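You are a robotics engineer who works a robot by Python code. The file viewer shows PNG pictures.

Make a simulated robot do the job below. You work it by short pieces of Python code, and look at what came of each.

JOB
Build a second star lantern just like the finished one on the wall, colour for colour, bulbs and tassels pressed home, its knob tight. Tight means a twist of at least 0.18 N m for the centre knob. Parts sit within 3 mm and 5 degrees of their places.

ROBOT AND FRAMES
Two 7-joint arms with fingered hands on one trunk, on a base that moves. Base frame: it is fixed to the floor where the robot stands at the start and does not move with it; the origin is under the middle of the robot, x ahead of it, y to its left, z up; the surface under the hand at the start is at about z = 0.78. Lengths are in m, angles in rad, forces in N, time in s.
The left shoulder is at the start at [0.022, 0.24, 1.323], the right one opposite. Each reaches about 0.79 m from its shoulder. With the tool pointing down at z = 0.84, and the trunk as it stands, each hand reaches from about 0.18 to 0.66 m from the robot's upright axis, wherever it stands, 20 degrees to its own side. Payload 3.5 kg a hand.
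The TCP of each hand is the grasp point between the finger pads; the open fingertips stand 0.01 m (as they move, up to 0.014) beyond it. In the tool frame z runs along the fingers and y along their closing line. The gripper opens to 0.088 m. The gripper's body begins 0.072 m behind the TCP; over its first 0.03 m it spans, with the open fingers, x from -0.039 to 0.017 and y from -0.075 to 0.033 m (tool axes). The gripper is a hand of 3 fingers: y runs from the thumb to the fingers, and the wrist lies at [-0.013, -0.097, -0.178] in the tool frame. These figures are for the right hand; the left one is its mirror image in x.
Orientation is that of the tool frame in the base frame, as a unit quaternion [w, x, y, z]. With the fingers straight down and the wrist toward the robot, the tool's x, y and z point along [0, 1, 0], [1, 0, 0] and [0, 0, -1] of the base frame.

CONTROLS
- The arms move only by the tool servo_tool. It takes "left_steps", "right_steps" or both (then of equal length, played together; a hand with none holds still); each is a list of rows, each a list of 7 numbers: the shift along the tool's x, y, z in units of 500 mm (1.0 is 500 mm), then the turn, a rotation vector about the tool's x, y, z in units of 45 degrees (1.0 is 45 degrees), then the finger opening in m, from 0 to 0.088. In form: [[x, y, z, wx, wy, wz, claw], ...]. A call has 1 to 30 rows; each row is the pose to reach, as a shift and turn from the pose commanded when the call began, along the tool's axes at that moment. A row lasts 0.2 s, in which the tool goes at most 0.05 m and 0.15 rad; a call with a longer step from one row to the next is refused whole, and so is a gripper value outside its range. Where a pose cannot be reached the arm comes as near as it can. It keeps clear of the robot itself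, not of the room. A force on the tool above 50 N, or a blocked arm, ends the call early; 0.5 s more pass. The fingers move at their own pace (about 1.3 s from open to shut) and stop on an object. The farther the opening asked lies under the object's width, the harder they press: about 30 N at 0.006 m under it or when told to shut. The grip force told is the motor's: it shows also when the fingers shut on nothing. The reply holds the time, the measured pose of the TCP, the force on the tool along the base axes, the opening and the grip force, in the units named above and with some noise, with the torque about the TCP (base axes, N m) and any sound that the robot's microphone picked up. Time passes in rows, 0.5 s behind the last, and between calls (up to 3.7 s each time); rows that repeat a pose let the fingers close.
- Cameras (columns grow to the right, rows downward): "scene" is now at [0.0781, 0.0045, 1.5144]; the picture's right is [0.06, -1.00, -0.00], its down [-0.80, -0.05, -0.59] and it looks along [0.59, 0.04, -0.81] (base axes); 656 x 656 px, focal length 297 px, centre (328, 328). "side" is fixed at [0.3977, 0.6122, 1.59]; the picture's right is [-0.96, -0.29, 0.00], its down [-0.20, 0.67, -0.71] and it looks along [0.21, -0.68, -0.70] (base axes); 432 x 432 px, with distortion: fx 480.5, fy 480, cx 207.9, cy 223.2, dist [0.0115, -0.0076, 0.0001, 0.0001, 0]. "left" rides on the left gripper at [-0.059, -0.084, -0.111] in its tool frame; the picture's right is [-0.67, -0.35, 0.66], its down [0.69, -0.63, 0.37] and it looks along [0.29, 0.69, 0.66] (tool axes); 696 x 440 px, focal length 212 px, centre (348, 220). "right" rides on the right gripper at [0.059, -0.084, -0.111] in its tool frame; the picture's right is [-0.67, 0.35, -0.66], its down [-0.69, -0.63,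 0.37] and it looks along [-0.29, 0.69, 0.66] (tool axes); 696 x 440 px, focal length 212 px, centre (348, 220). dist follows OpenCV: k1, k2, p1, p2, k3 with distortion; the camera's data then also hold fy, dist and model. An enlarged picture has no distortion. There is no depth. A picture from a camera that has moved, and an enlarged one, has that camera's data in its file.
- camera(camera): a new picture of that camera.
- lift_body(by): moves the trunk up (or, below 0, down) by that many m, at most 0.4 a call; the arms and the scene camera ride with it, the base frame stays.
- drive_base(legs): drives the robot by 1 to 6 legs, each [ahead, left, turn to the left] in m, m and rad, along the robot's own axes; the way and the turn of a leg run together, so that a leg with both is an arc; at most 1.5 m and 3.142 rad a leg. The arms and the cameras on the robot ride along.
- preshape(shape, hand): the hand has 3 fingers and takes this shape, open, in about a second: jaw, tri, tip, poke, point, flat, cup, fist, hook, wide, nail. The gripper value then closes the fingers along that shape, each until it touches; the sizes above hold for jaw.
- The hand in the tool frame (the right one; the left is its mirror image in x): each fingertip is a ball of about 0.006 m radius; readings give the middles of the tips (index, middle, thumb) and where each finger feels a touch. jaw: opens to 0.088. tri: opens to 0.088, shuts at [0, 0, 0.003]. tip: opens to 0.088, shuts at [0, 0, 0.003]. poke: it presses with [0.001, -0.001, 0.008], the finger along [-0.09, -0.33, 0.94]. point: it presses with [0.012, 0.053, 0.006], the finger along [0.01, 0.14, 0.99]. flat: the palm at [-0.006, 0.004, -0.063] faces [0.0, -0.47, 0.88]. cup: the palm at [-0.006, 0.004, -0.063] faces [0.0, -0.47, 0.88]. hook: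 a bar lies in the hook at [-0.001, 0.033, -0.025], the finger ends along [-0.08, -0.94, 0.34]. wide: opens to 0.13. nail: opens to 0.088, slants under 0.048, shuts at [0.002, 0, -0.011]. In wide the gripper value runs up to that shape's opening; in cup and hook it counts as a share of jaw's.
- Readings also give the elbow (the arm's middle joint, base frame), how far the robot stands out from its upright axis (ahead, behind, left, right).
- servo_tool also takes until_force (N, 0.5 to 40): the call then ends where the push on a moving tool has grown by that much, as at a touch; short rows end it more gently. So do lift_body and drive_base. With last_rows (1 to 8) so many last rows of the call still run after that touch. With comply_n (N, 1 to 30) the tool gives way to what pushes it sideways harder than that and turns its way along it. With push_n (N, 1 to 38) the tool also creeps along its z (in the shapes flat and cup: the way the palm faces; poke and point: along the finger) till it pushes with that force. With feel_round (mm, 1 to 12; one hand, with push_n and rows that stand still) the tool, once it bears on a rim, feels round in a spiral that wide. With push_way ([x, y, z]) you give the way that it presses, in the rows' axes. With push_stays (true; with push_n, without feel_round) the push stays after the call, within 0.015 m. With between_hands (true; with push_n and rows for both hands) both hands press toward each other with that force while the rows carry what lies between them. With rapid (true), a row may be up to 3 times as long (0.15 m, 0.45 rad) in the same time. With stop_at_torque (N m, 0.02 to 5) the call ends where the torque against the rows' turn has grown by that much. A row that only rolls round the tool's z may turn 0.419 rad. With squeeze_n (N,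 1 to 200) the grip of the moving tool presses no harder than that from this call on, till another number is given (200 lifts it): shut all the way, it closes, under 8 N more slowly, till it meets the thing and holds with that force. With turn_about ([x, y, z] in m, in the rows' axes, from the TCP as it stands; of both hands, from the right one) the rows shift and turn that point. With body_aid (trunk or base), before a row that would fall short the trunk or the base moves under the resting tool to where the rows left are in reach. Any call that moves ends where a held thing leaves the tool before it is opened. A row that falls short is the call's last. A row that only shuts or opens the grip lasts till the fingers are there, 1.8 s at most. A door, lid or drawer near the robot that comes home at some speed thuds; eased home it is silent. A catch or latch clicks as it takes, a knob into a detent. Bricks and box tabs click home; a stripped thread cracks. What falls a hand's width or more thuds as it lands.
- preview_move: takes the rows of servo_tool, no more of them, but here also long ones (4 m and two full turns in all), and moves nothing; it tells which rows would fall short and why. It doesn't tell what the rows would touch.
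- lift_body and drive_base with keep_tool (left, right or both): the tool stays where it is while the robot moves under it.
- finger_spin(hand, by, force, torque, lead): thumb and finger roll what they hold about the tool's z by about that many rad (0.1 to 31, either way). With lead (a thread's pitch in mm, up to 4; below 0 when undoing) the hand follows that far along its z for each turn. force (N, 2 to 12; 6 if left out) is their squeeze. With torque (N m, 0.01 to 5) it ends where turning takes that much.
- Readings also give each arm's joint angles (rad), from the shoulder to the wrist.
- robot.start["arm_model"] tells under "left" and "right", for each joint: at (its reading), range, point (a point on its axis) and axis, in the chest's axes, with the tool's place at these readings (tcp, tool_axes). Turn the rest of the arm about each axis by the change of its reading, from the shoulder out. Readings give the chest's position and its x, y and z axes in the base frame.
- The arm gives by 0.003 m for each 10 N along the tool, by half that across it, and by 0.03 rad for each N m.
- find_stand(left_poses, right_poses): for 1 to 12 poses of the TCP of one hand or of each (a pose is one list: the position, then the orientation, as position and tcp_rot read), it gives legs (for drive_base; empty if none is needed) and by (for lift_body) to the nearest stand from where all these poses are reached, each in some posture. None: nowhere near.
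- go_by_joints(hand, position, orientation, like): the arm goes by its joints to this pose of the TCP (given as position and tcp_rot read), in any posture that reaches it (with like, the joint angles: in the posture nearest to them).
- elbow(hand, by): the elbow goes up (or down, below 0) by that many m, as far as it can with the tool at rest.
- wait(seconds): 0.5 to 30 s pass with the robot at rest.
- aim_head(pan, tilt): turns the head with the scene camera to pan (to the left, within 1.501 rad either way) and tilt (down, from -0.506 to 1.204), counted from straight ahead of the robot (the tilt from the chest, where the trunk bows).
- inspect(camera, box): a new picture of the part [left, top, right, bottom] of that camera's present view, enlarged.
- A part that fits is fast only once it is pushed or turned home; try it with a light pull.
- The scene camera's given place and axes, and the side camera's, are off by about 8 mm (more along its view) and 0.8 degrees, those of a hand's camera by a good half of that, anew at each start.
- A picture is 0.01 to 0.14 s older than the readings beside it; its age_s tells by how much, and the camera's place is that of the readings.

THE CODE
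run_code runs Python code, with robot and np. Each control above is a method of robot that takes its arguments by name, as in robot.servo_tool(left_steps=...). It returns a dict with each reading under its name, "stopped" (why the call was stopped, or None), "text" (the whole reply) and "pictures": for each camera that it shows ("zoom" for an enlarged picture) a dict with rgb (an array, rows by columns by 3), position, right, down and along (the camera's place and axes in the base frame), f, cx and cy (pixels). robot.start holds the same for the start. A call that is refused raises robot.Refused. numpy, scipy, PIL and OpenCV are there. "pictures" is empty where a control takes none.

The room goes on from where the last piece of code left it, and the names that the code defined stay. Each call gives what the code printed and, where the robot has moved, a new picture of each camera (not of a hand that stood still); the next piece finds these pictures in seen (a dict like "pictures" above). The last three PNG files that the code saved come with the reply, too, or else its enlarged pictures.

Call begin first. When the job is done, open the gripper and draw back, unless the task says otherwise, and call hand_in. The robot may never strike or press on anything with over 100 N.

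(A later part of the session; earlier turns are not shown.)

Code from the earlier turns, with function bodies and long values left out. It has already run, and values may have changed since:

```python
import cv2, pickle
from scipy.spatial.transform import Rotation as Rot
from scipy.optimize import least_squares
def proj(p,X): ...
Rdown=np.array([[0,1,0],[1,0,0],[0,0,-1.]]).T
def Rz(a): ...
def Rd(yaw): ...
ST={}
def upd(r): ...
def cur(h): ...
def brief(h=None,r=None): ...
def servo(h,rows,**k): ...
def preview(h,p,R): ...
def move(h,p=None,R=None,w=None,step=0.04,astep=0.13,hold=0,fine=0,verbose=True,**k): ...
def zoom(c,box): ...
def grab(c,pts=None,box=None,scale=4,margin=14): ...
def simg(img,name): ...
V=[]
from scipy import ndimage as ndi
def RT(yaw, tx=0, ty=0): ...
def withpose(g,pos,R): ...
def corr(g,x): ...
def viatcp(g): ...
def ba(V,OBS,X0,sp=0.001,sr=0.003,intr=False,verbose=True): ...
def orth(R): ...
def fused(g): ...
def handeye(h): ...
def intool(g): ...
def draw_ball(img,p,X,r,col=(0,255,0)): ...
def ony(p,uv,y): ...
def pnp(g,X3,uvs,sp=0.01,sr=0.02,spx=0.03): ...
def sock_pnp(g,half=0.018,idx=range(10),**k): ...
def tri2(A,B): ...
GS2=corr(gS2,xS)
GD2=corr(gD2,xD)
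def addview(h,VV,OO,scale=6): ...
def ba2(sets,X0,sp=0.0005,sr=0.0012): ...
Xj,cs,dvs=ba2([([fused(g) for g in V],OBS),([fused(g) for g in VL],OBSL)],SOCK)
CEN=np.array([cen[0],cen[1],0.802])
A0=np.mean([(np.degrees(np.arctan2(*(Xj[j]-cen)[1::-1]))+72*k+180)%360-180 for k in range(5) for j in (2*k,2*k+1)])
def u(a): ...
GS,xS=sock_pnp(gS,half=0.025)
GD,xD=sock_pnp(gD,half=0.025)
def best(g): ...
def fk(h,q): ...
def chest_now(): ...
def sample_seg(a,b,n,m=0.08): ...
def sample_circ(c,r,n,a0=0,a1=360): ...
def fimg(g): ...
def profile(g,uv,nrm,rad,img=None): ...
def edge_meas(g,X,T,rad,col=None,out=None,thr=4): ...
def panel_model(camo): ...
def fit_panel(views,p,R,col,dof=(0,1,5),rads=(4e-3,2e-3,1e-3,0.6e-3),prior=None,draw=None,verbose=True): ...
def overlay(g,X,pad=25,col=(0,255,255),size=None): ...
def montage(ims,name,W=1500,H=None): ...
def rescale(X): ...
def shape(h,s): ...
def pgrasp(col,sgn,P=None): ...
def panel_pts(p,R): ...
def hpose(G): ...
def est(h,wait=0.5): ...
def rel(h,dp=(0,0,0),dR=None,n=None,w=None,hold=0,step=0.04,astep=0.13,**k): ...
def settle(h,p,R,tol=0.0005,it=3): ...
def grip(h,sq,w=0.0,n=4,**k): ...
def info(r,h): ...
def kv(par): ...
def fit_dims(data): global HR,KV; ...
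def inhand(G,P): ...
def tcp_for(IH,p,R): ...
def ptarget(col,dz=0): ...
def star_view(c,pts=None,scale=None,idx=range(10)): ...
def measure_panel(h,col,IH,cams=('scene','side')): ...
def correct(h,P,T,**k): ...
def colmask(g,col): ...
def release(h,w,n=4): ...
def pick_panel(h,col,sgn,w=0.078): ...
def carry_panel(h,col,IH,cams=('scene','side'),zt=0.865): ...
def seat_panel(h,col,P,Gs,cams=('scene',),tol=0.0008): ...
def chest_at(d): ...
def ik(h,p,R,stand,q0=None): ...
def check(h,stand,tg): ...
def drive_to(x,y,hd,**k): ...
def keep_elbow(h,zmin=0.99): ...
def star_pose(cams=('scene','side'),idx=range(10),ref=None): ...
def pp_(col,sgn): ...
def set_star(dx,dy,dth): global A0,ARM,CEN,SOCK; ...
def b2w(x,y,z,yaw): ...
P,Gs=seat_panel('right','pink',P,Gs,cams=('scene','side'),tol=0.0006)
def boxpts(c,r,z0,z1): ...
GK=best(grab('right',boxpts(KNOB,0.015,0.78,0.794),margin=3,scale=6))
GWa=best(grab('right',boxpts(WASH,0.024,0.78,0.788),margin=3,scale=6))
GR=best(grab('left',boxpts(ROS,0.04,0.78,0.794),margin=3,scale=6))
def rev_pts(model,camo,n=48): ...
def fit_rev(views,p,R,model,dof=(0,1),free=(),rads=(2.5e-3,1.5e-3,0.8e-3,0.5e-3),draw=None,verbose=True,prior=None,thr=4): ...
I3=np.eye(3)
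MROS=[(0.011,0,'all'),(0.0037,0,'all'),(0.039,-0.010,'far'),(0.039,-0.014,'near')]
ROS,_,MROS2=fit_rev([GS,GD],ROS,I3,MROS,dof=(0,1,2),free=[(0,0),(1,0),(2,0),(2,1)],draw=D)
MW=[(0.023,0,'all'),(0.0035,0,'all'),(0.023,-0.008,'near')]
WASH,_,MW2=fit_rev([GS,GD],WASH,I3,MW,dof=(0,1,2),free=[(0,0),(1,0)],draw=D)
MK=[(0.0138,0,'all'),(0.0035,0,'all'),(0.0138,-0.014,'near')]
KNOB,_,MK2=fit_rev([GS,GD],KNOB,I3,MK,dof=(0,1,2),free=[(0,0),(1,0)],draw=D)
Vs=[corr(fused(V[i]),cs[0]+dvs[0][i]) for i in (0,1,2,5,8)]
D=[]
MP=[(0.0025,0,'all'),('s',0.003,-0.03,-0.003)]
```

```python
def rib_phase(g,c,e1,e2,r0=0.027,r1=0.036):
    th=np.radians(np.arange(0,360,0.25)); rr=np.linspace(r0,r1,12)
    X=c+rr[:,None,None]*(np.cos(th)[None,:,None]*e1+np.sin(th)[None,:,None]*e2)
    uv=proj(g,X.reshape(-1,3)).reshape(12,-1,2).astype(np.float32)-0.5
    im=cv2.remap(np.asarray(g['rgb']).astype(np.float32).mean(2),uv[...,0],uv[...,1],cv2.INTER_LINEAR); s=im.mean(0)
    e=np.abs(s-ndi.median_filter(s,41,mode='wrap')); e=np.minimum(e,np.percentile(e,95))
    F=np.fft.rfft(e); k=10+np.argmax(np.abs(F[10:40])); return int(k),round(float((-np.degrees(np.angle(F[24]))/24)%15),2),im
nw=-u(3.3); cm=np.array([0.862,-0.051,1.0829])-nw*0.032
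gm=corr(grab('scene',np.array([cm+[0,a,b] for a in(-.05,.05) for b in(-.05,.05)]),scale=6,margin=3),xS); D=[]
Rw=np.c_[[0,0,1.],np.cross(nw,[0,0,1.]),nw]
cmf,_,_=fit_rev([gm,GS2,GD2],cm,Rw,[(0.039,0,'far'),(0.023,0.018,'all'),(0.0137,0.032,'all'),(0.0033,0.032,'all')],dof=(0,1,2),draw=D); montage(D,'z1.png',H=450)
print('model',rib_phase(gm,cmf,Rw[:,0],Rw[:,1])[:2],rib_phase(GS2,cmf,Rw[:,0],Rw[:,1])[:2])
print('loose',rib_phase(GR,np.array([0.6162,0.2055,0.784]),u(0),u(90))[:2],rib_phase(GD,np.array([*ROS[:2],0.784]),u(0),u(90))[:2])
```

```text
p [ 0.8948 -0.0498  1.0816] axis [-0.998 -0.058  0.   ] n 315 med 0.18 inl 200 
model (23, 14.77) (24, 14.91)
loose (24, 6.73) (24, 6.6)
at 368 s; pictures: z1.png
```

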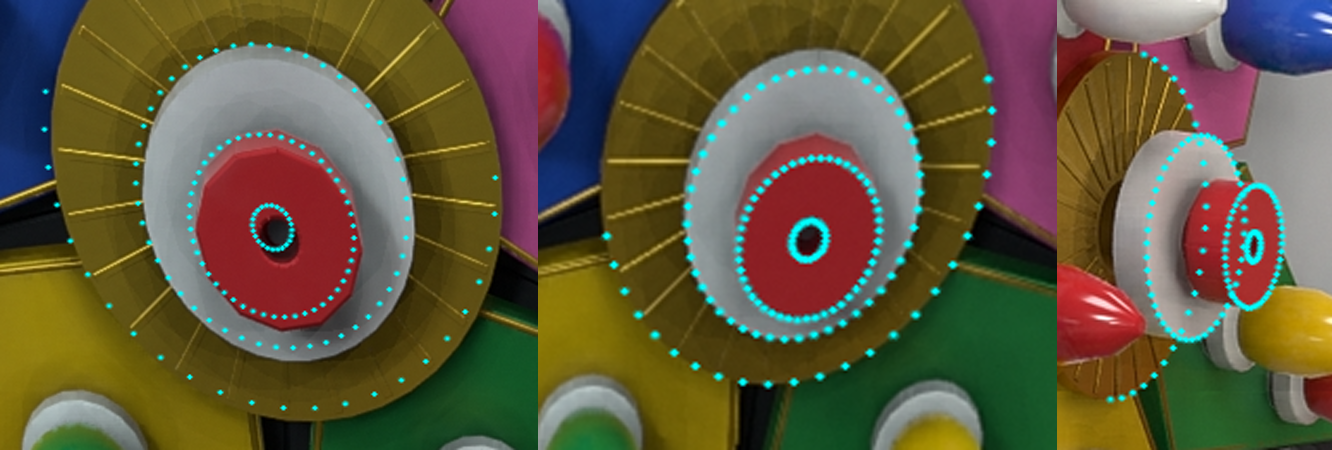

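```python
MROS=[(0.011,0,'all'),(0.00365,0,'all'),(0.039,-0.010,'far'),(0.039,-0.013,'near')]
MW=[(0.023,0,'all'),(0.0036,0,'all'),(0.023,-0.008,'near')]
MK=[(0.0137,0,'all'),(0.0033,0,'all'),(0.0137,-0.012,'near')]
def pick_round(h,c,yaw,w,ztouch,sq=6,back=0.0):
    move(h,[c[0],c[1],ztouch+0.03],Rd(yaw),w=w,step=0.02); settle(h,[c[0],c[1],ztouch+0.012],Rd(yaw))
    r=rel(h,[0,0,-0.016],n=16,until_force=2.0); pe,Re=est(h); print('touch',pe,r['stopped'] is not None)
    assert pe[2]<ztouch+0.003
    if back: rel(h,[0,0,back])
    grip(h,sq)
    r=rel(h,[0,0,0.02],n=5,hold=3); brief(h); info(r,h); upd(robot.wait(seconds=0.8))
def held_rev(h,p0,model,name='z1.png',prior=(0.003,0.003,0.003,0.05,0.05,0.001),R0=I3):
    r=max(m[0] for m in model if m[0]!='s'); G=best(grab(h,boxpts(p0,r,p0[2]-0.016,p0[2]),margin=6,scale=6)); D=[]
    p,R,_=fit_rev([G],p0,R0,model,dof=range(5),draw=D,prior=prior,rads=(4e-3,2.5e-3,1.5e-3,0.8e-3,0.5e-3)); montage(D,name)
    IH=inhand(G,(p,R)); print('in hand',IH[0],IH[1][:,2]); return IH
pick_round('left',ROS,5,0.038,0.793)
IH=held_rev('left',ROS+[0,0,0.02],MROS)
```

```text
move err 0.0030 0.006 left p [0.6136 0.2067 0.8205] rpy [0.2 0.1 4.8] F [0.1, -0.5, 0.1] w 0.0373 g 0.0 elb [0.2367, 0.2788, 1.0021] stop None
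settle left [-0.9 -0.5 -0.6] 0.0045
touch [0.6143 0.2041 0.7936] True
grip 0.0148 4.4 [[-0.0076, 0.0097, 0.0043], [0.0084, 0.0144, 0.0032], [-0.0006, -0.0162, 0.0022]] [0.2, -0.2, 0.8] ['left_touch: [[-0.0034, 0.008, 0.0058], [0.006, 0.0107, 0.0031], [0.0006, -0.0112, 0.0021]]', 'stops so far: 1']
left p [0.6152 0.2035 0.8124] rpy [-0.1 -0.1  4.8] F [-0.5, 0.0, -0.9] w 0.0148 g 4.3 elb [0.2341, 0.2748, 0.9954] stop None
['left_mean force: [0.24, -0.22, -0.54]', 'left_touch: [[-0.004, 0.0068, 0.0042], [0.0069, 0.0099, 0.0033], [0.0001, -0.0121, 0.0011]]']
p [0.616  0.2071 0.8092] axis [0.021 0.028 0.999] n 85 med 0.098 inl 71 
in hand [0.0029 0.0017 0.0025] [ 0.0234  0.0234 -0.9995]
at 381 s; pictures: scene, left, side, z1.png
```

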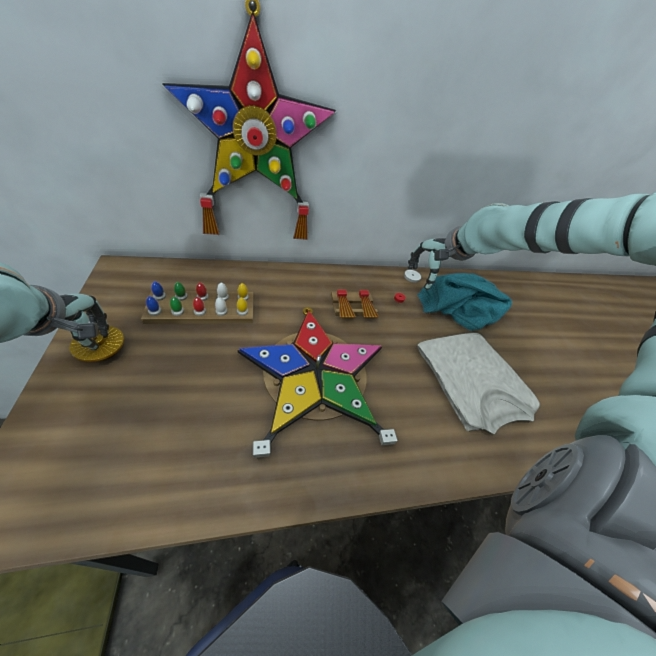

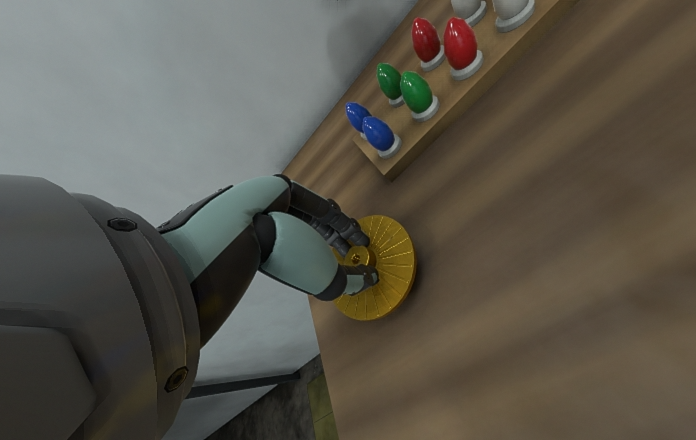

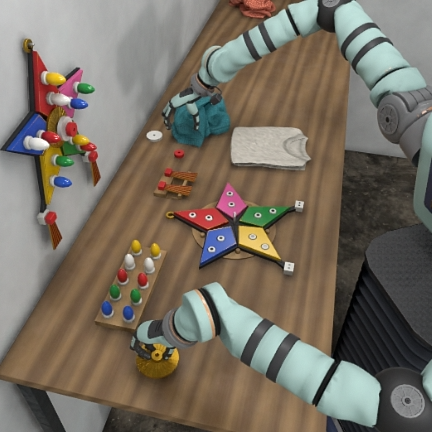

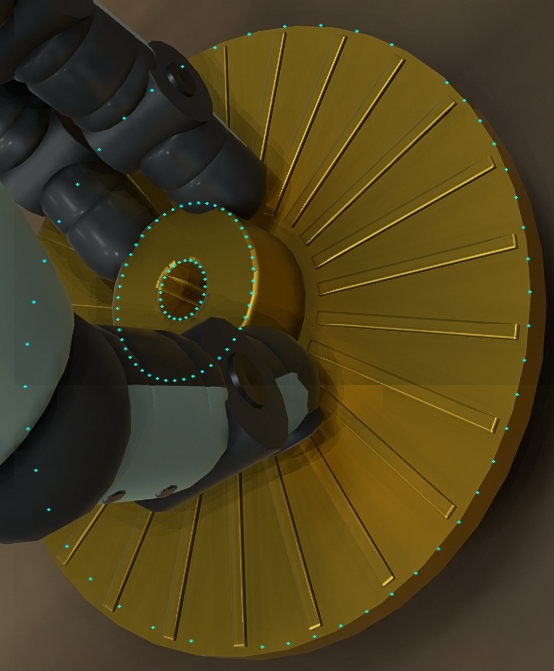

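```python
MROS=[(0.011,0,'all'),(0.00365,0,'all'),(0.039,-0.010,'all'),(0.039,-0.014,'near')]
def held_rev(h,t0,model,name='z1.png',prior=(0.003,0.003,0.002,0.05,0.05,0.001),rads=(2.5e-3,1.5e-3,0.8e-3,0.5e-3)):
    pe,Re=cur(h); r=max(m[0] for m in model if m[0]!='s'); p0=pe+Re@t0
    G=best(grab(h,boxpts(p0,r,p0[2]-0.016,p0[2]),margin=6,scale=6)); D=[]; pe,Re=hpose(G)
    p,R,_=fit_rev([G],pe+Re@t0,Re@Rdown.T,model,dof=range(5),draw=D,prior=prior,rads=rads); montage(D,name)
    IH=inhand(G,(p,R)); print('in hand',IH[0],IH[1][:,2]); return IH,G,(p,R)
IH,G,P=held_rev('left',np.array([0.003,-0.001,-0.0004]),MROS)
print(rib_phase(G,P[0]+P[1]@[0,0,-0.01],u(0),u(90))[:2])
```

```text
p [0.614  0.2057 0.8119] axis [ 0.007 -0.033  0.999] n 117 med 0.035 inl 110 
in hand [ 0.0016 -0.0004 -0.0002] [-0.0359  0.0041 -0.9993]
(24, 6.49)
at 381 s; pictures: z1.png
```

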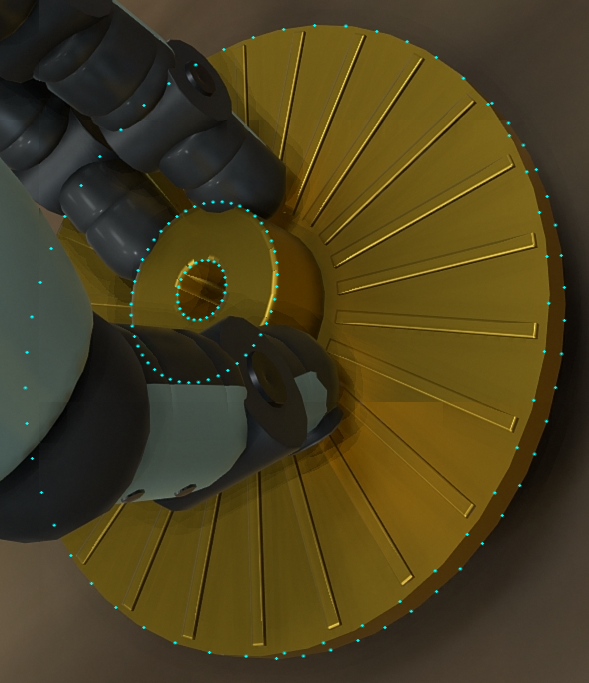

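```python
def align(a,b):
    a=a/np.linalg.norm(a); v=np.cross(a,b); s=np.linalg.norm(v)
    return np.eye(3) if s<1e-9 else Rot.from_rotvec(v/s*np.arctan2(s,a@b)).as_matrix()
EZ=np.array([0,0,1.])
def tcp_rev(IH,p,yaw):
    R=Rd(yaw); R=align(R@IH[1][:,2],EZ)@R; return np.array(p)-R@IH[0],R
def measure_rev(h,IH,model,tgt,cams=('scene','side'),zb=-0.014,idx=range(10),prior=(0.002,0.002,0.002,0.02,0.02,0.001)):
    pe,Re=est(h); p=pe+Re@IH[0]; R=Re@IH[1]; r=max(m[0] for m in model if m[0]!='s')
    Gs=[star_view(c,boxpts(p,r,p[2]+zb,p[2]),idx=idx,scale=4 if c in('left','right') else 6) for c in (h,)+tuple(cams)]; D=[]
    pe,Re=hpose(Gs[0]); p=pe+Re@IH[0]; R=Re@IH[1]
    p,R,_=fit_rev(Gs,p,R,model,dof=range(5),draw=D,prior=prior,rads=(1.5e-3,0.8e-3,0.5e-3)); montage(D,'z1.png',H=450)
    b=p+R@[0,0,zb]; print('bottom err',((b-tgt)*1000).round(2),'tilt deg',np.degrees(R[:2,2]).round(2))
    return (p,R),Gs
tp,tR=tcp_rev(IH,[*CEN[:2],0.850],-28.6)
preview('left',tp+[0,0,-0.036],tR)
rel('left',[0,0,0.055],step=0.015)
move('left',[tp[0],tp[1],0.868],tR,step=0.025,astep=0.08)
move('left',tp,tR,step=0.006); settle('left',tp,tR)
POST=lambda: np.array([*CEN[:2],0.8316])
P,Gs=measure_rev('left',IH,MROS,POST())
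```

```text
every row is in reach
left fingertips at the last pose, as now bent (base frame): [[0.575, -0.192, 0.81], [0.586, -0.179, 0.81], [0.556, -0.172, 0.811]]
move err 0.0027 0.009 left p [ 0.5688 -0.181   0.8653] rpy [ -2.1  -0.2 -28.1] F [0.5, 0.4, 0.8] w 0.014 g 5.9 elb [0.3038, 0.101, 1.0524] stop None
move err 0.0021 0.002 left p [ 0.571  -0.1807  0.8501] rpy [ -2.1  -0.1 -28.7] F [0.8, -0.2, 0.1] w 0.014 g 6.2 elb [0.3047, 0.1026, 1.0595] stop None
settle left [-0.   1.1  0.3] 0.0024
left 6 sockets [ 0.3  0.7 -0.6  1.3 -0.6 -0. ] px 0.018
scene 7 sockets [-0.7 -0.4  0.  -0.6  0.3  0.1] px 0.007
side 6 sockets [ 0.   0.   0.  -0.1  0.  -0. ] px 0.006
p [ 0.5694 -0.1796  0.8501] axis [0.001 0.004 1.   ] n 309 med 0.079 inl 263 
bottom err [ 0.02 -0.37  4.53] tilt deg [0.06 0.23]
at 391 s; pictures: scene, left, side, z1.png
```

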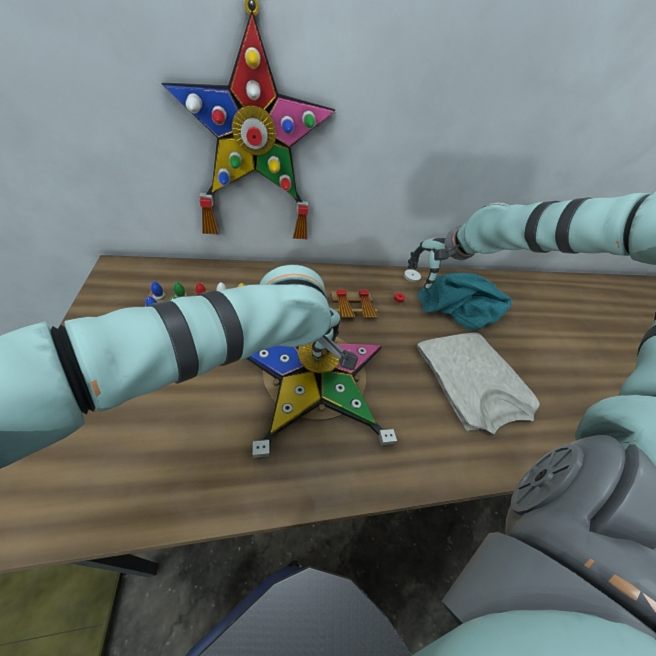

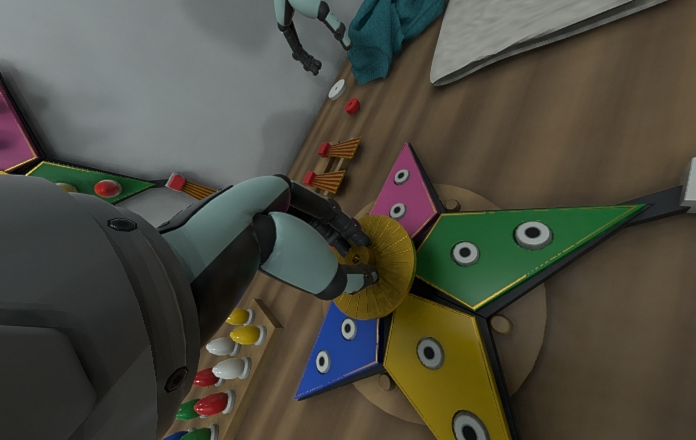

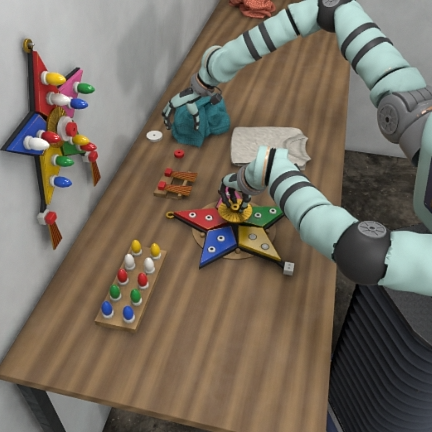

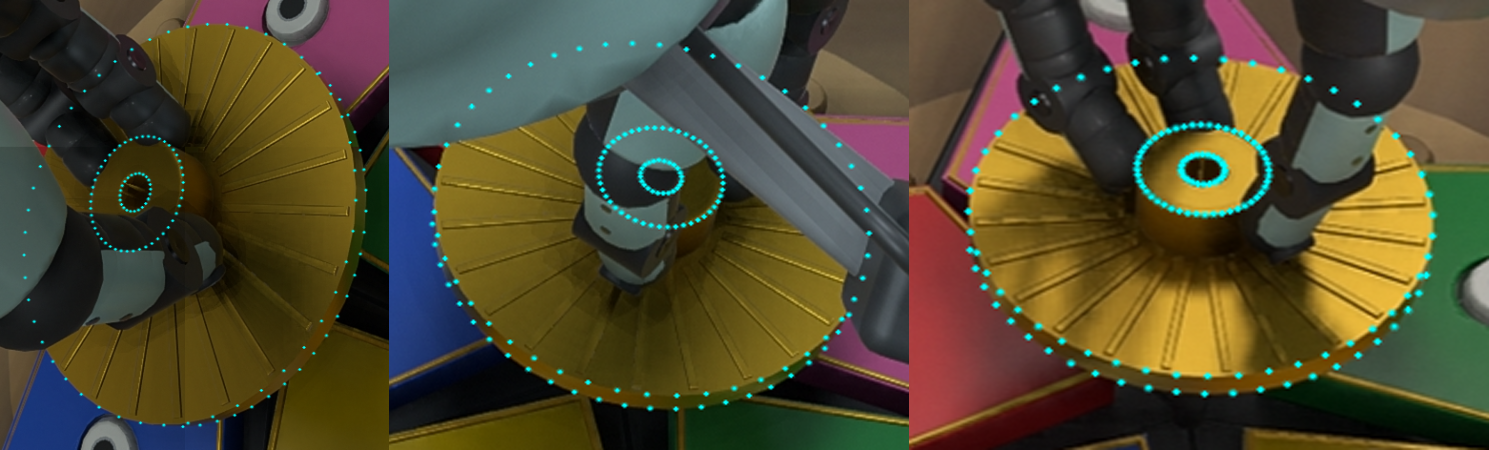

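```python
rel('left',[0,0.0002,-0.003],n=3)
P,Gs=measure_rev('left',IH,MROS,POST(),cams=('side',))
e=P[0]+P[1]@[0,0,-0.014]-POST()
if np.linalg.norm(e[:2])>0.0005:
    rel('left',[-0.8*e[0],-0.8*e[1],0]); P,Gs=measure_rev('left',IH,MROS,POST(),cams=('side',)); e=P[0]+P[1]@[0,0,-0.014]-POST()
if np.linalg.norm(e[:2])<0.0008:
    r=rel('left',[0,0,-0.014],n=14,until_force=3); brief('left'); info(r,'left')
    P,Gs=measure_rev('left',IH,MROS,POST(),cams=('side',))
```

```text
left 7 sockets [ 0.6  0.5  0.1  1.5  0.  -0.1] px 0.007
side 6 sockets [ 0.   0.   0.  -0.1  0.  -0. ] px 0.006
p [ 0.5698 -0.1806  0.8476] axis [0.01  0.004 1.   ] n 229 med 0.067 inl 201 
bottom err [ 0.29 -1.33  2.04] tilt deg [0.56 0.2 ]
left 6 sockets [-0.1  0.1 -0.   0.5 -0.3 -0.5] px 0.009
side 6 sockets [ 0.   0.   0.  -0.1  0.  -0. ] px 0.006
p [ 0.5698 -0.1789  0.8478] axis [0.01  0.004 1.   ] n 232 med 0.065 inl 198 
bottom err [0.3  0.38 2.17] tilt deg [0.58 0.25]
left p [ 0.5685 -0.1808  0.8351] rpy [ -2.2   0.1 -28.7] F [-0.2, -1.3, -0.2] w 0.0122 g 4.4 elb [0.3044, 0.0972, 1.0738] stop None
['left_touch: [[-0.0048, 0.0058, 0.0041], [0.0068, 0.0108, 0.0028], [-0.0001, -0.011, 0.0016]]']
left 7 sockets [-0.2  0.9 -0.1  1.8 -0.5 -0.8] px 0.013
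side 6 sockets [ 0.   0.   0.  -0.1  0.  -0. ] px 0.006
p [ 0.5694 -0.1782  0.8335] axis [0.05  0.049 0.998] n 221 med 0.072 inl 188 
bottom err [ -0.62   0.42 -12.1 ] tilt deg [2.86 2.79]
at 397 s; pictures: scene, left, side, z1.png
```

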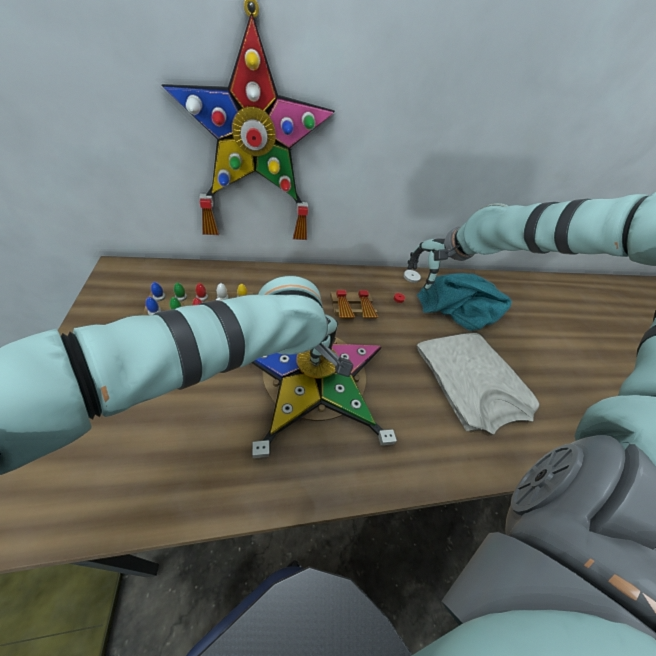

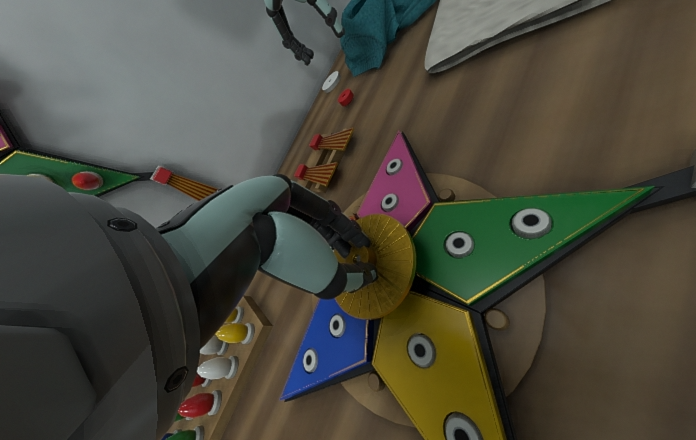

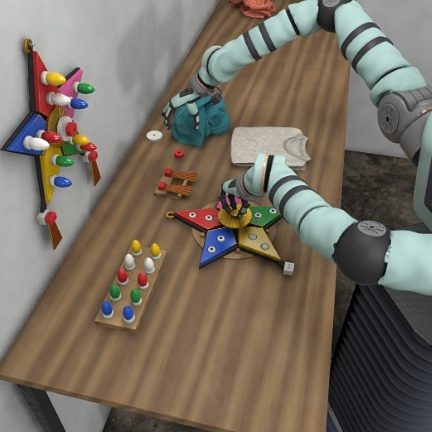

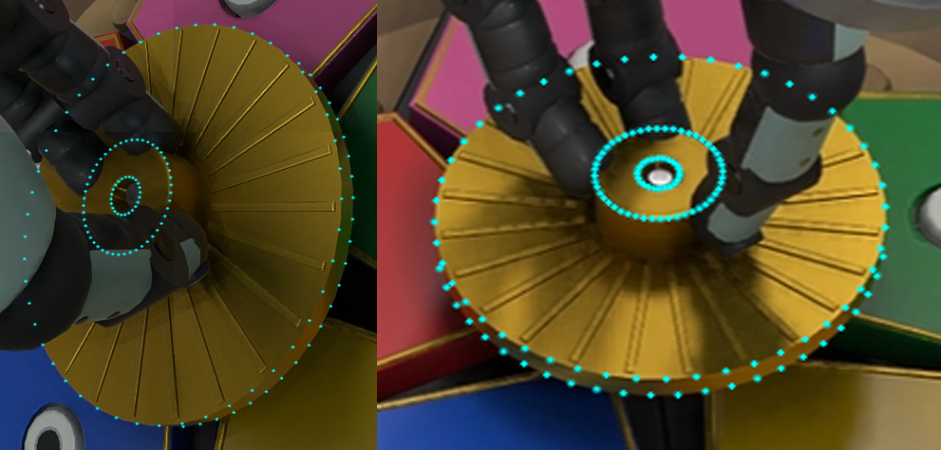

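```python
IH=inhand(Gs[0],P)
correct('left',P,(np.array([*CEN[:2],P[0][2]]),align(P[1][:,2],EZ)@P[1]),n=2)
r=rel('left',[0,0,-0.024],n=24,until_force=3); brief('left'); info(r,'left')
P,Gs=measure_rev('left',IH,MROS,np.array([*CEN[:2],0.800]),cams=('side',))
print(rib_phase(Gs[0],P[0]+P[1]@[0,0,-0.01],u(A0),u(A0+90))[:2])
```

```text
left p [ 0.5692 -0.1811  0.8147] rpy [  1.6  -1.3 -28.8] F [-1.3, 1.1, -1.3] w 0.0125 g 4.6 elb [0.304, 0.0929, 1.0569] stop stopped in row 21 (left hand): the force on the tool changed by as much as was asked; the commanded pose now lies on the row's line, as far along as the tool got
['left_touch: [[-0.005, 0.0058, 0.004], [0.0062, 0.0108, 0.0028], [-0.0005, -0.0105, 0.0016]]']
left 6 sockets [-1.2 -0.7  0.8  0.5  1.5 -1.1] px 0.012
side 6 sockets [ 0.   0.   0.  -0.1  0.  -0. ] px 0.008
p [ 0.5701 -0.1795  0.8143] axis [ 0.008 -0.     1.   ] n 206 med 0.089 inl 155 
bottom err [ 0.61 -0.22  0.28] tilt deg [ 0.44 -0.01]
(24, 5.18)
at 403 s; pictures: scene, left, side, z1.png
```

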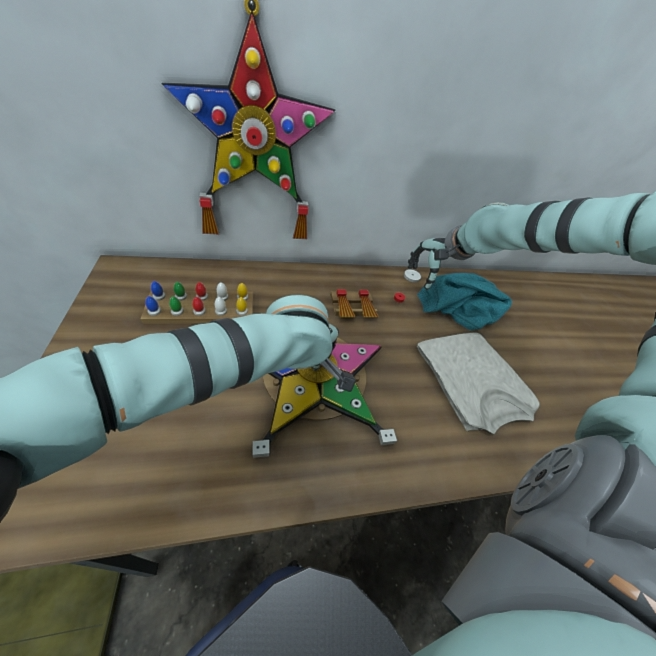

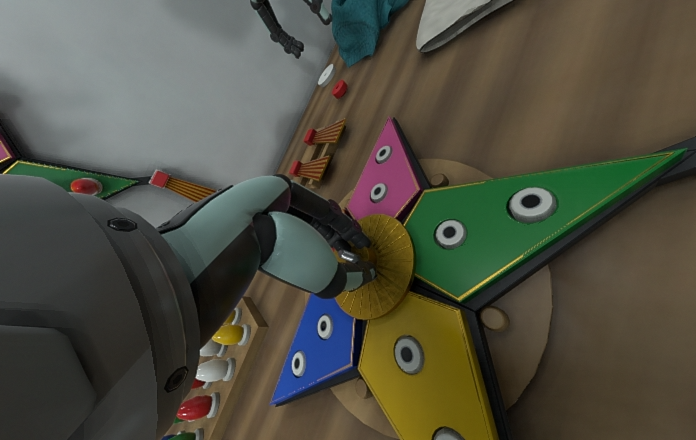

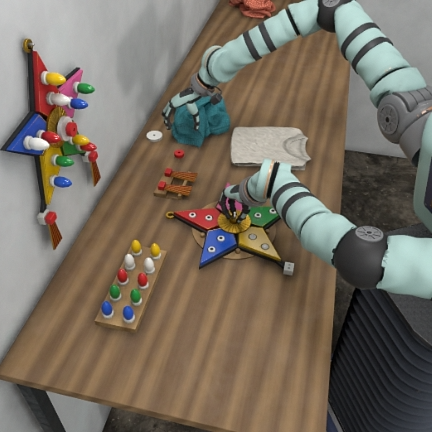

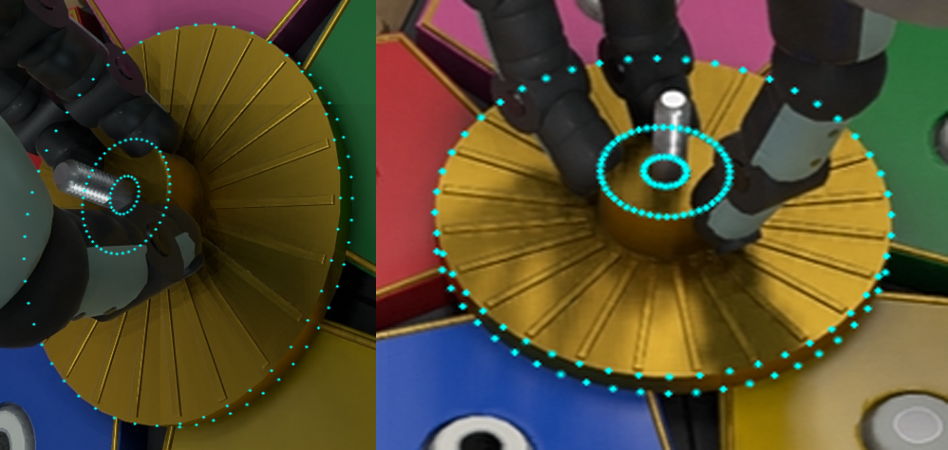

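```python
rel('left',[0,0,0.0005],Rz(-5.0),n=3)
release('left',0.036); rel('left',[0,0,0.03],n=4); rel('left',[0,0,0.04])
move('left',[0.50,0.12,0.92],Rd(-10)); upd(robot.wait(seconds=0.5))
star_pose()
Gc=star_view('scene',scale=6); Gd=star_view('side',scale=6); D=[]
p,R,_=fit_rev([Gc,Gd],[*CEN[:2],0.814],I3,MROS,dof=range(5),draw=D); montage(D,'z1.png')
print(rib_phase(Gc,p+[0,0,-0.01],u(A0),u(A0+90))[:2],rib_phase(Gd,p+[0,0,-0.01],u(A0),u(A0+90))[:2])
```

```text
open 0.0374 [-0.3, 0.2, -0.3]
move err 0.0031 0.007 left p [0.4996 0.1197 0.9169] rpy [  0.1  -0.1 -10.4] F [0.4, 0.6, 0.0] w 0.0374 g 0.1 elb [0.1886, 0.3312, 1.167] stop None
scene 10 shift mm [ 0.15 -0.6 ] turn deg 0.002 scale 1.0004
side 8 shift mm [0.05 0.03] turn deg -0.008 scale 1.0007
scene 10 sockets [-0.5  0.1  0.  -0.  -0.1  0.1] px 0.003
side 8 sockets [ 0.   0.   0.  -0.1  0.1 -0.1] px 0.006
p [ 0.5701 -0.1794  0.8141] axis [ 0.001 -0.002  1.   ] n 252 med 0.098 inl 208 
(24, 0.87) (24, 0.9)
at 410 s; pictures: scene, left, side, z1.png
```

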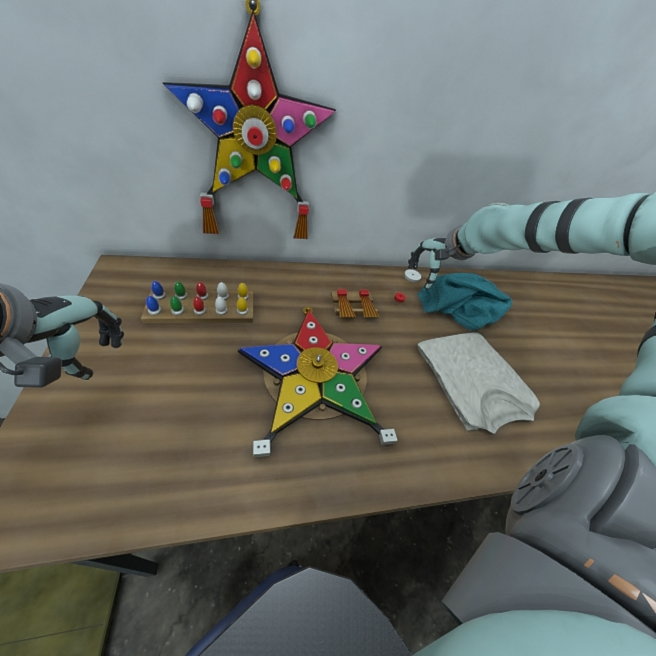

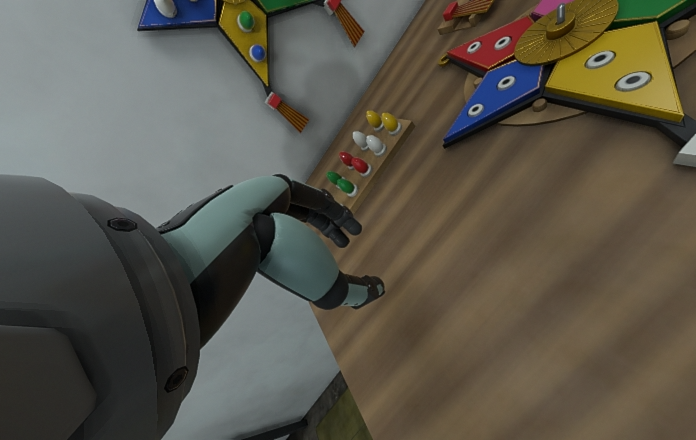

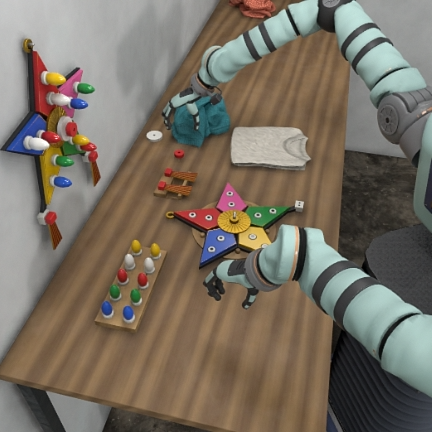

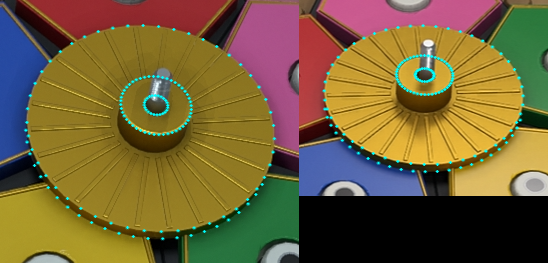

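```python
move('right',[WASH[0]-0.03,WASH[1],0.83],Rd(0),w=0.056,step=0.025)
settle('right',[WASH[0]-0.008,WASH[1],0.808],Rd(0))
r=rel('right',[0.007,0,-0.005],n=7,until_force=2); brief('right'); print(est('right')[0],ST['right_fingertips'])
G=best(grab('right',boxpts(WASH,0.024,0.78,0.788),margin=25,scale=4)); _=fit_rev([G],WASH,I3,MW)
gd=grab('side',box=[115,85,200,165],scale=5); montage([G['rgb'],gd['rgb']],'z1.png')
```

```text
move err 0.0016 0.004 right p [ 0.8585 -0.4753  0.8284] rpy [-0.   0.2 -0.2] F [-0.5, -0.4, 0.1] w 0.0552 g 0.1 elb [0.4761, -0.5047, 1.0704] stop None
settle right [-0.4  0.2  1. ] 0.0048
right p [ 0.8869 -0.4761  0.8023] rpy [-0.2 -0.  -0.2] F [-3.8, 0.5, -0.3] w 0.055 g 0.0 elb [0.5035, -0.4648, 1.0295] stop stopped in row 7 (right hand): the force on the tool changed by as much as was asked; the commanded pose now lies on the row's line, as far along as the tool got
[ 0.8868 -0.4761  0.8029] [[0.0071, 0.0333, 0.0038], [-0.0074, 0.0332, 0.0031], [0.0001, -0.0347, 0.0024]]
p [ 0.8876 -0.4772  0.7882] axis [0. 0. 1.] n 89 med 0.051 inl 89
at 419 s; pictures: scene, right, side, z1.png
```

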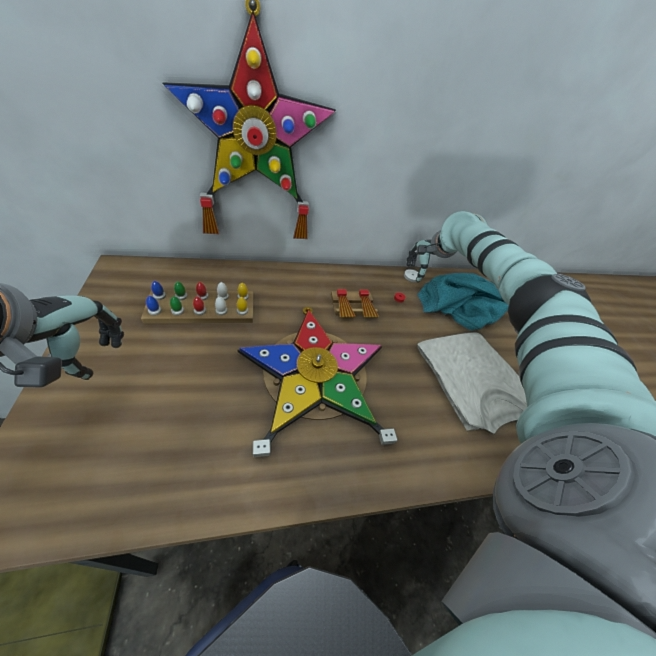

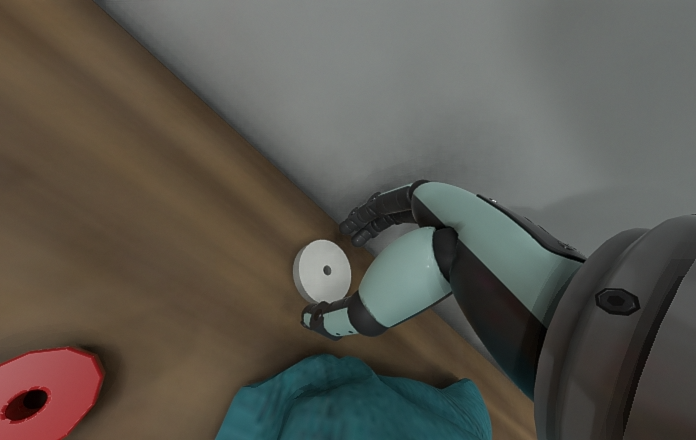

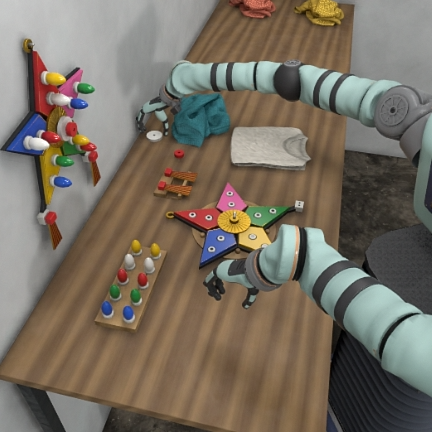

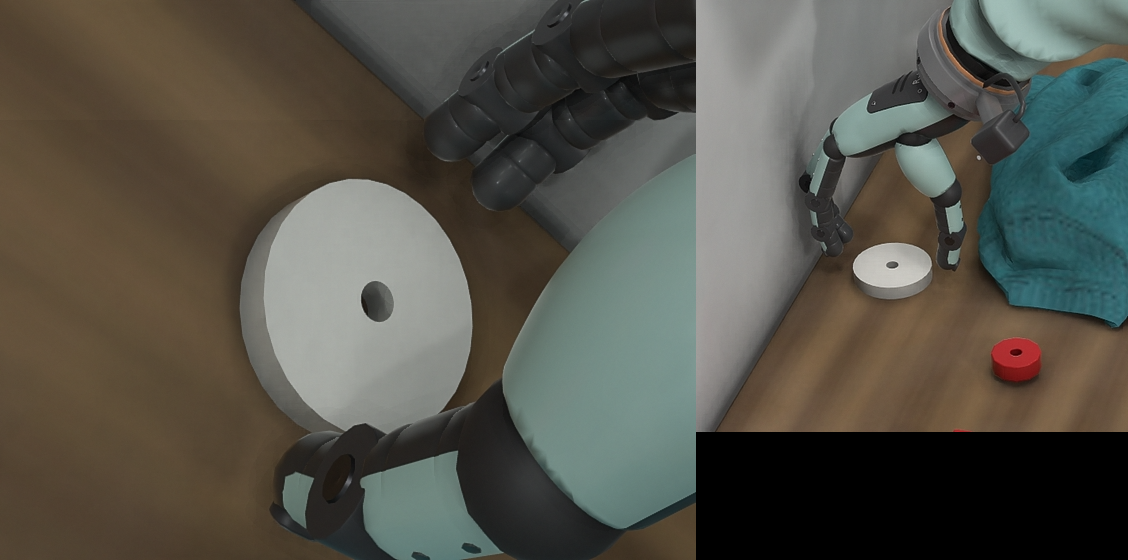

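```python
rel('right',[-0.008,0,0.003],n=2)
move('right',[0.879,-0.4765,0.806],Rd(-28),step=0.01,astep=0.08)
r=rel('right',np.array([0.8868,-0.4762,0.803])-est('right')[0],n=8,until_force=2); brief('right')
upd(robot.wait(seconds=0.5))
G=best(grab('right',boxpts(WASH,0.024,0.78,0.788),margin=25,scale=4)); pw,_,_=fit_rev([G],WASH,I3,MW); pe,Re=hpose(G); print(pe,pw-pe)
if not r['stopped'] and np.linalg.norm((pw-pe)[:2])<0.003:
    r=rel('right',[*(0.6*(pw-pe)[:2]),-0.017],n=17,until_force=2.0); pe,Re=est('right'); print('touch',pe,ST['right_force'])
    if pe[2]<0.792:
        grip('right',6)
        r=rel('right',[-0.004,0,0.02],n=5,hold=3); brief('right'); info(r,'right'); upd(robot.wait(seconds=0.8))
        IH,G,P=held_rev('right',np.array([0,0,0.0015]),MW,rads=(4e-3,2.5e-3,1.5e-3,0.8e-3,0.5e-3))
```

```text
move err 0.0020 0.006 right p [ 0.8776 -0.4753  0.8067] rpy [  0.2  -0.3 -28. ] F [0.5, 0.1, 0.5] w 0.056 g 0.2 elb [0.4988, -0.4718, 1.0469] stop None
right p [ 0.8884 -0.476   0.8026] rpy [  0.1  -0.1 -27.7] F [1.0, 0.0, 0.1] w 0.056 g 0.1 elb [0.5114, -0.4545, 1.0391] stop None
p [ 0.8878 -0.4754  0.7882] axis [0. 0. 1.] n 91 med 0.085 inl 84 
[ 0.8889 -0.4755  0.8027] [-0.0011  0.0001 -0.0145]
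touch [ 0.888  -0.4757  0.7903] [-0.7, -0.7, -0.4]
grip 0.0382 6.0 [[0.0079, 0.0264, 0.003], [-0.0072, 0.0252, 0.0026], [-0.0001, -0.0257, 0.0016]] [0.2, -0.7, 0.6] ['right_touch: [[0.0078, 0.0226, 0.0051], [-0.0073, 0.0215, 0.0025], [0.0005, -0.0205, 0.0025]]', 'stops so far: 1']
right p [ 0.8858 -0.4757  0.8006] rpy [  0.   0. -28.] F [-0.5, 0.3, 0.1] w 0.0214 g 0.1 elb [0.51, -0.4604, 1.0402] stop stopped in row 5 (right hand): the held thing left the tool; the commanded pose is now the measured one
[]
p [ 0.8792 -0.4655  0.8138] axis [0.121 0.07  0.99 ] n 37 med 0.084 inl 30 
in hand [ 0.0063 -0.0108 -0.0127] [ 0.119   0.0751 -0.99  ]
at 433 s; pictures: scene, right, side, z1.png
```

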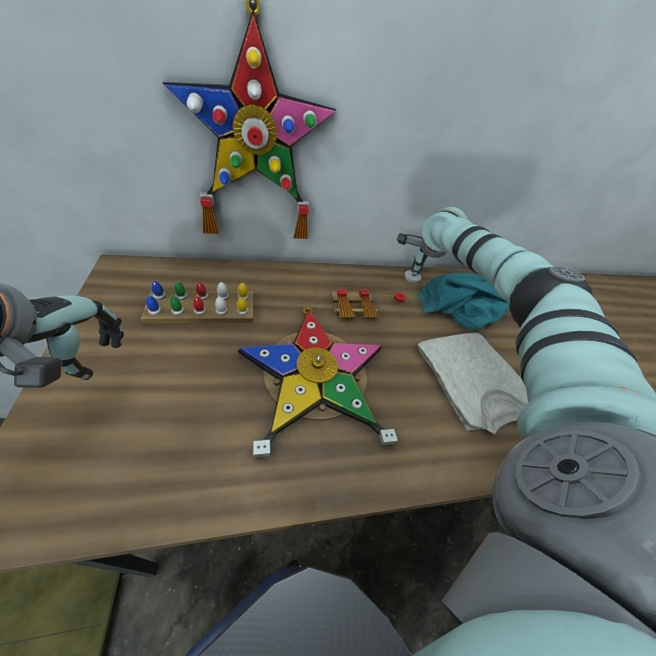

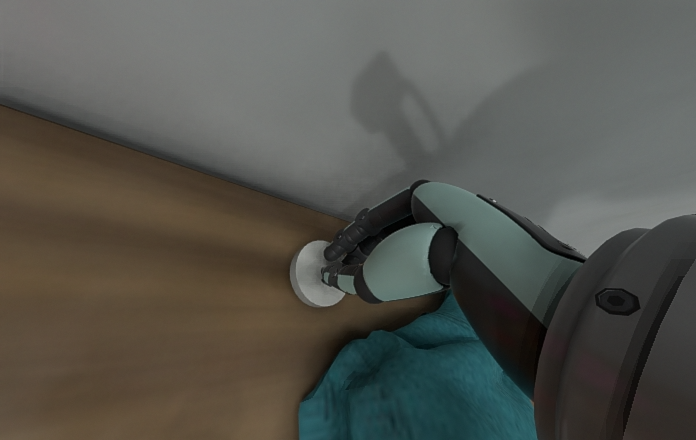

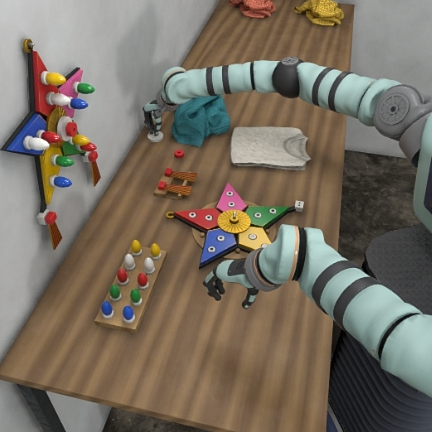

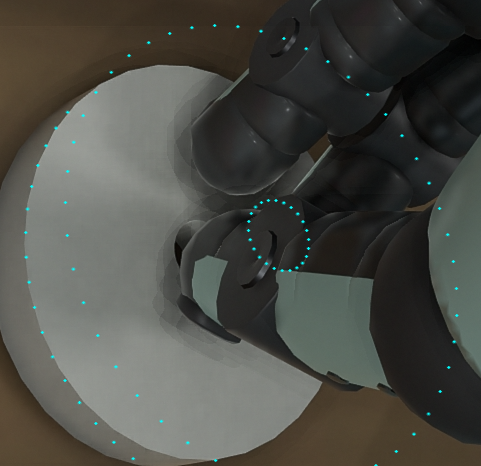

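```python
rel('right',[-0.002,0,0.004],n=1)
release('right',0.056,n=6); upd(robot.wait(seconds=0.5))
G=best(grab('right',boxpts(WASH,0.024,0.78,0.788),margin=25,scale=4)); D=[]; pw,Rw_,_=fit_rev([G],WASH,I3,MW,rads=(5e-3,3e-3,1.5e-3,0.8e-3),draw=D); pe,Re=hpose(G); print(pe,pw-pe,ST['right_fingertips']); montage(D,'z1.png')
```

```text
open 0.0557 [-0.1, -0.1, -0.5]
p [ 0.8842 -0.4759  0.7882] axis [0. 0. 1.] n 95 med 0.078 inl 93 
[ 0.8828 -0.4782  0.805 ] [ 0.0014  0.0024 -0.0168] [[0.0082, 0.0335, 0.004], [-0.0066, 0.0348, 0.0038], [0.0004, -0.0356, 0.0025]]
at 436 s; pictures: scene, right, side, z1.png
```

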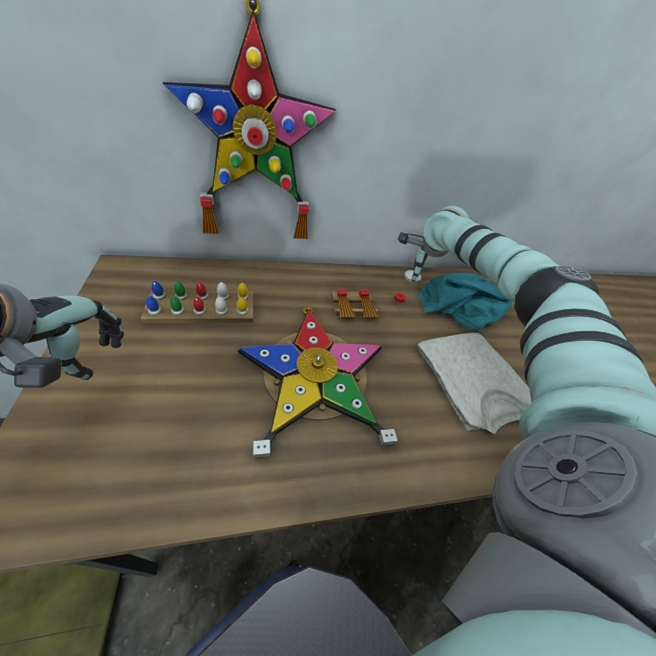

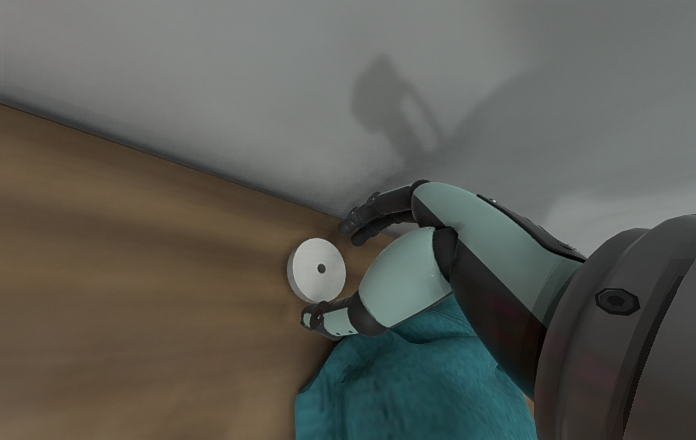

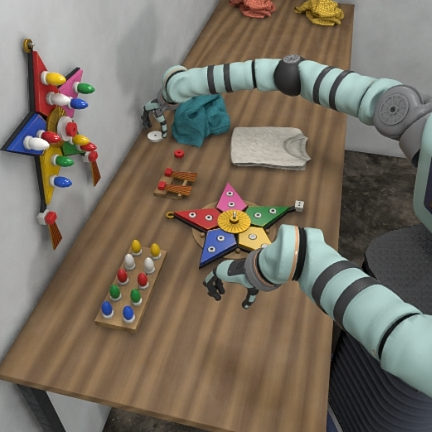

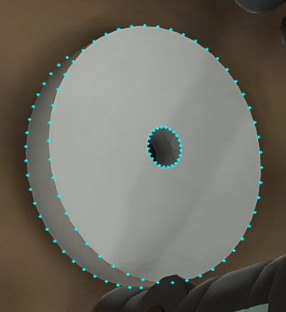

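```python
WASH=pw.copy(); Rt=RT(-28,-2,0)
settle('right',[WASH[0],WASH[1],0.800],Rt)
r=rel('right',[0,0,-0.014],n=14,until_force=2.0); print('touch',est('right')[0],ST['right_force'])
r=servo('right',[[0,0,0,0,0,0,0.056]]*5,push_n=3); brief('right'); info(r,'right'); print(ST['right_fingertips'])
r=grip('right',5,push_n=3); brief('right'); print(est('right')[0])
g=grab('right',boxpts(WASH,0.024,0.78,0.788),margin=25,scale=4); gd=grab('side',box=[120,95,192,167],scale=6); montage([g['rgb'],gd['rgb']],'z1.png')
```

```text
settle right [-1.1 -0.6  0.2] 0.0053
touch [ 0.885  -0.4763  0.79  ] [0.2, -1.1, 0.7]
right p [ 0.8844 -0.4764  0.7893] rpy [  0.2  -1.2 -28.3] F [0.1, 0.8, 2.6] w 0.0555 g 0.1 elb [0.5075, -0.4621, 1.0328] stop None
['right_mean force: [-0.18, 0.32, 2.23]', 'right_touch: [-, -, [0.0026, -0.0388, 0.0088]]']
[[0.0082, 0.0335, 0.004], [-0.0066, 0.0348, 0.0038], [0.0004, -0.0356, 0.0025]]
grip 0.0373 5.3 [[0.0077, 0.0207, 0.0032], [-0.0073, 0.0204, 0.0027], [-0.0003, -0.0295, 0.0029]] [-0.5, 0.7, 2.9] ['right_touch: [[0.0073, 0.0175, 0.0037], [-0.0074, 0.0172, 0.0038], [0.0009, -0.0284, 0.0059]]', 'stops so far: 1']
right p [ 0.8846 -0.476   0.7898] rpy [  0.2  -1.2 -28.3] F [-0.5, 0.7, 2.9] w 0.0373 g 5.3 elb [0.5075, -0.4621, 1.0328] stop None
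[ 0.8851 -0.4758  0.7903]
at 446 s; pictures: scene, right, side, z1.png
```

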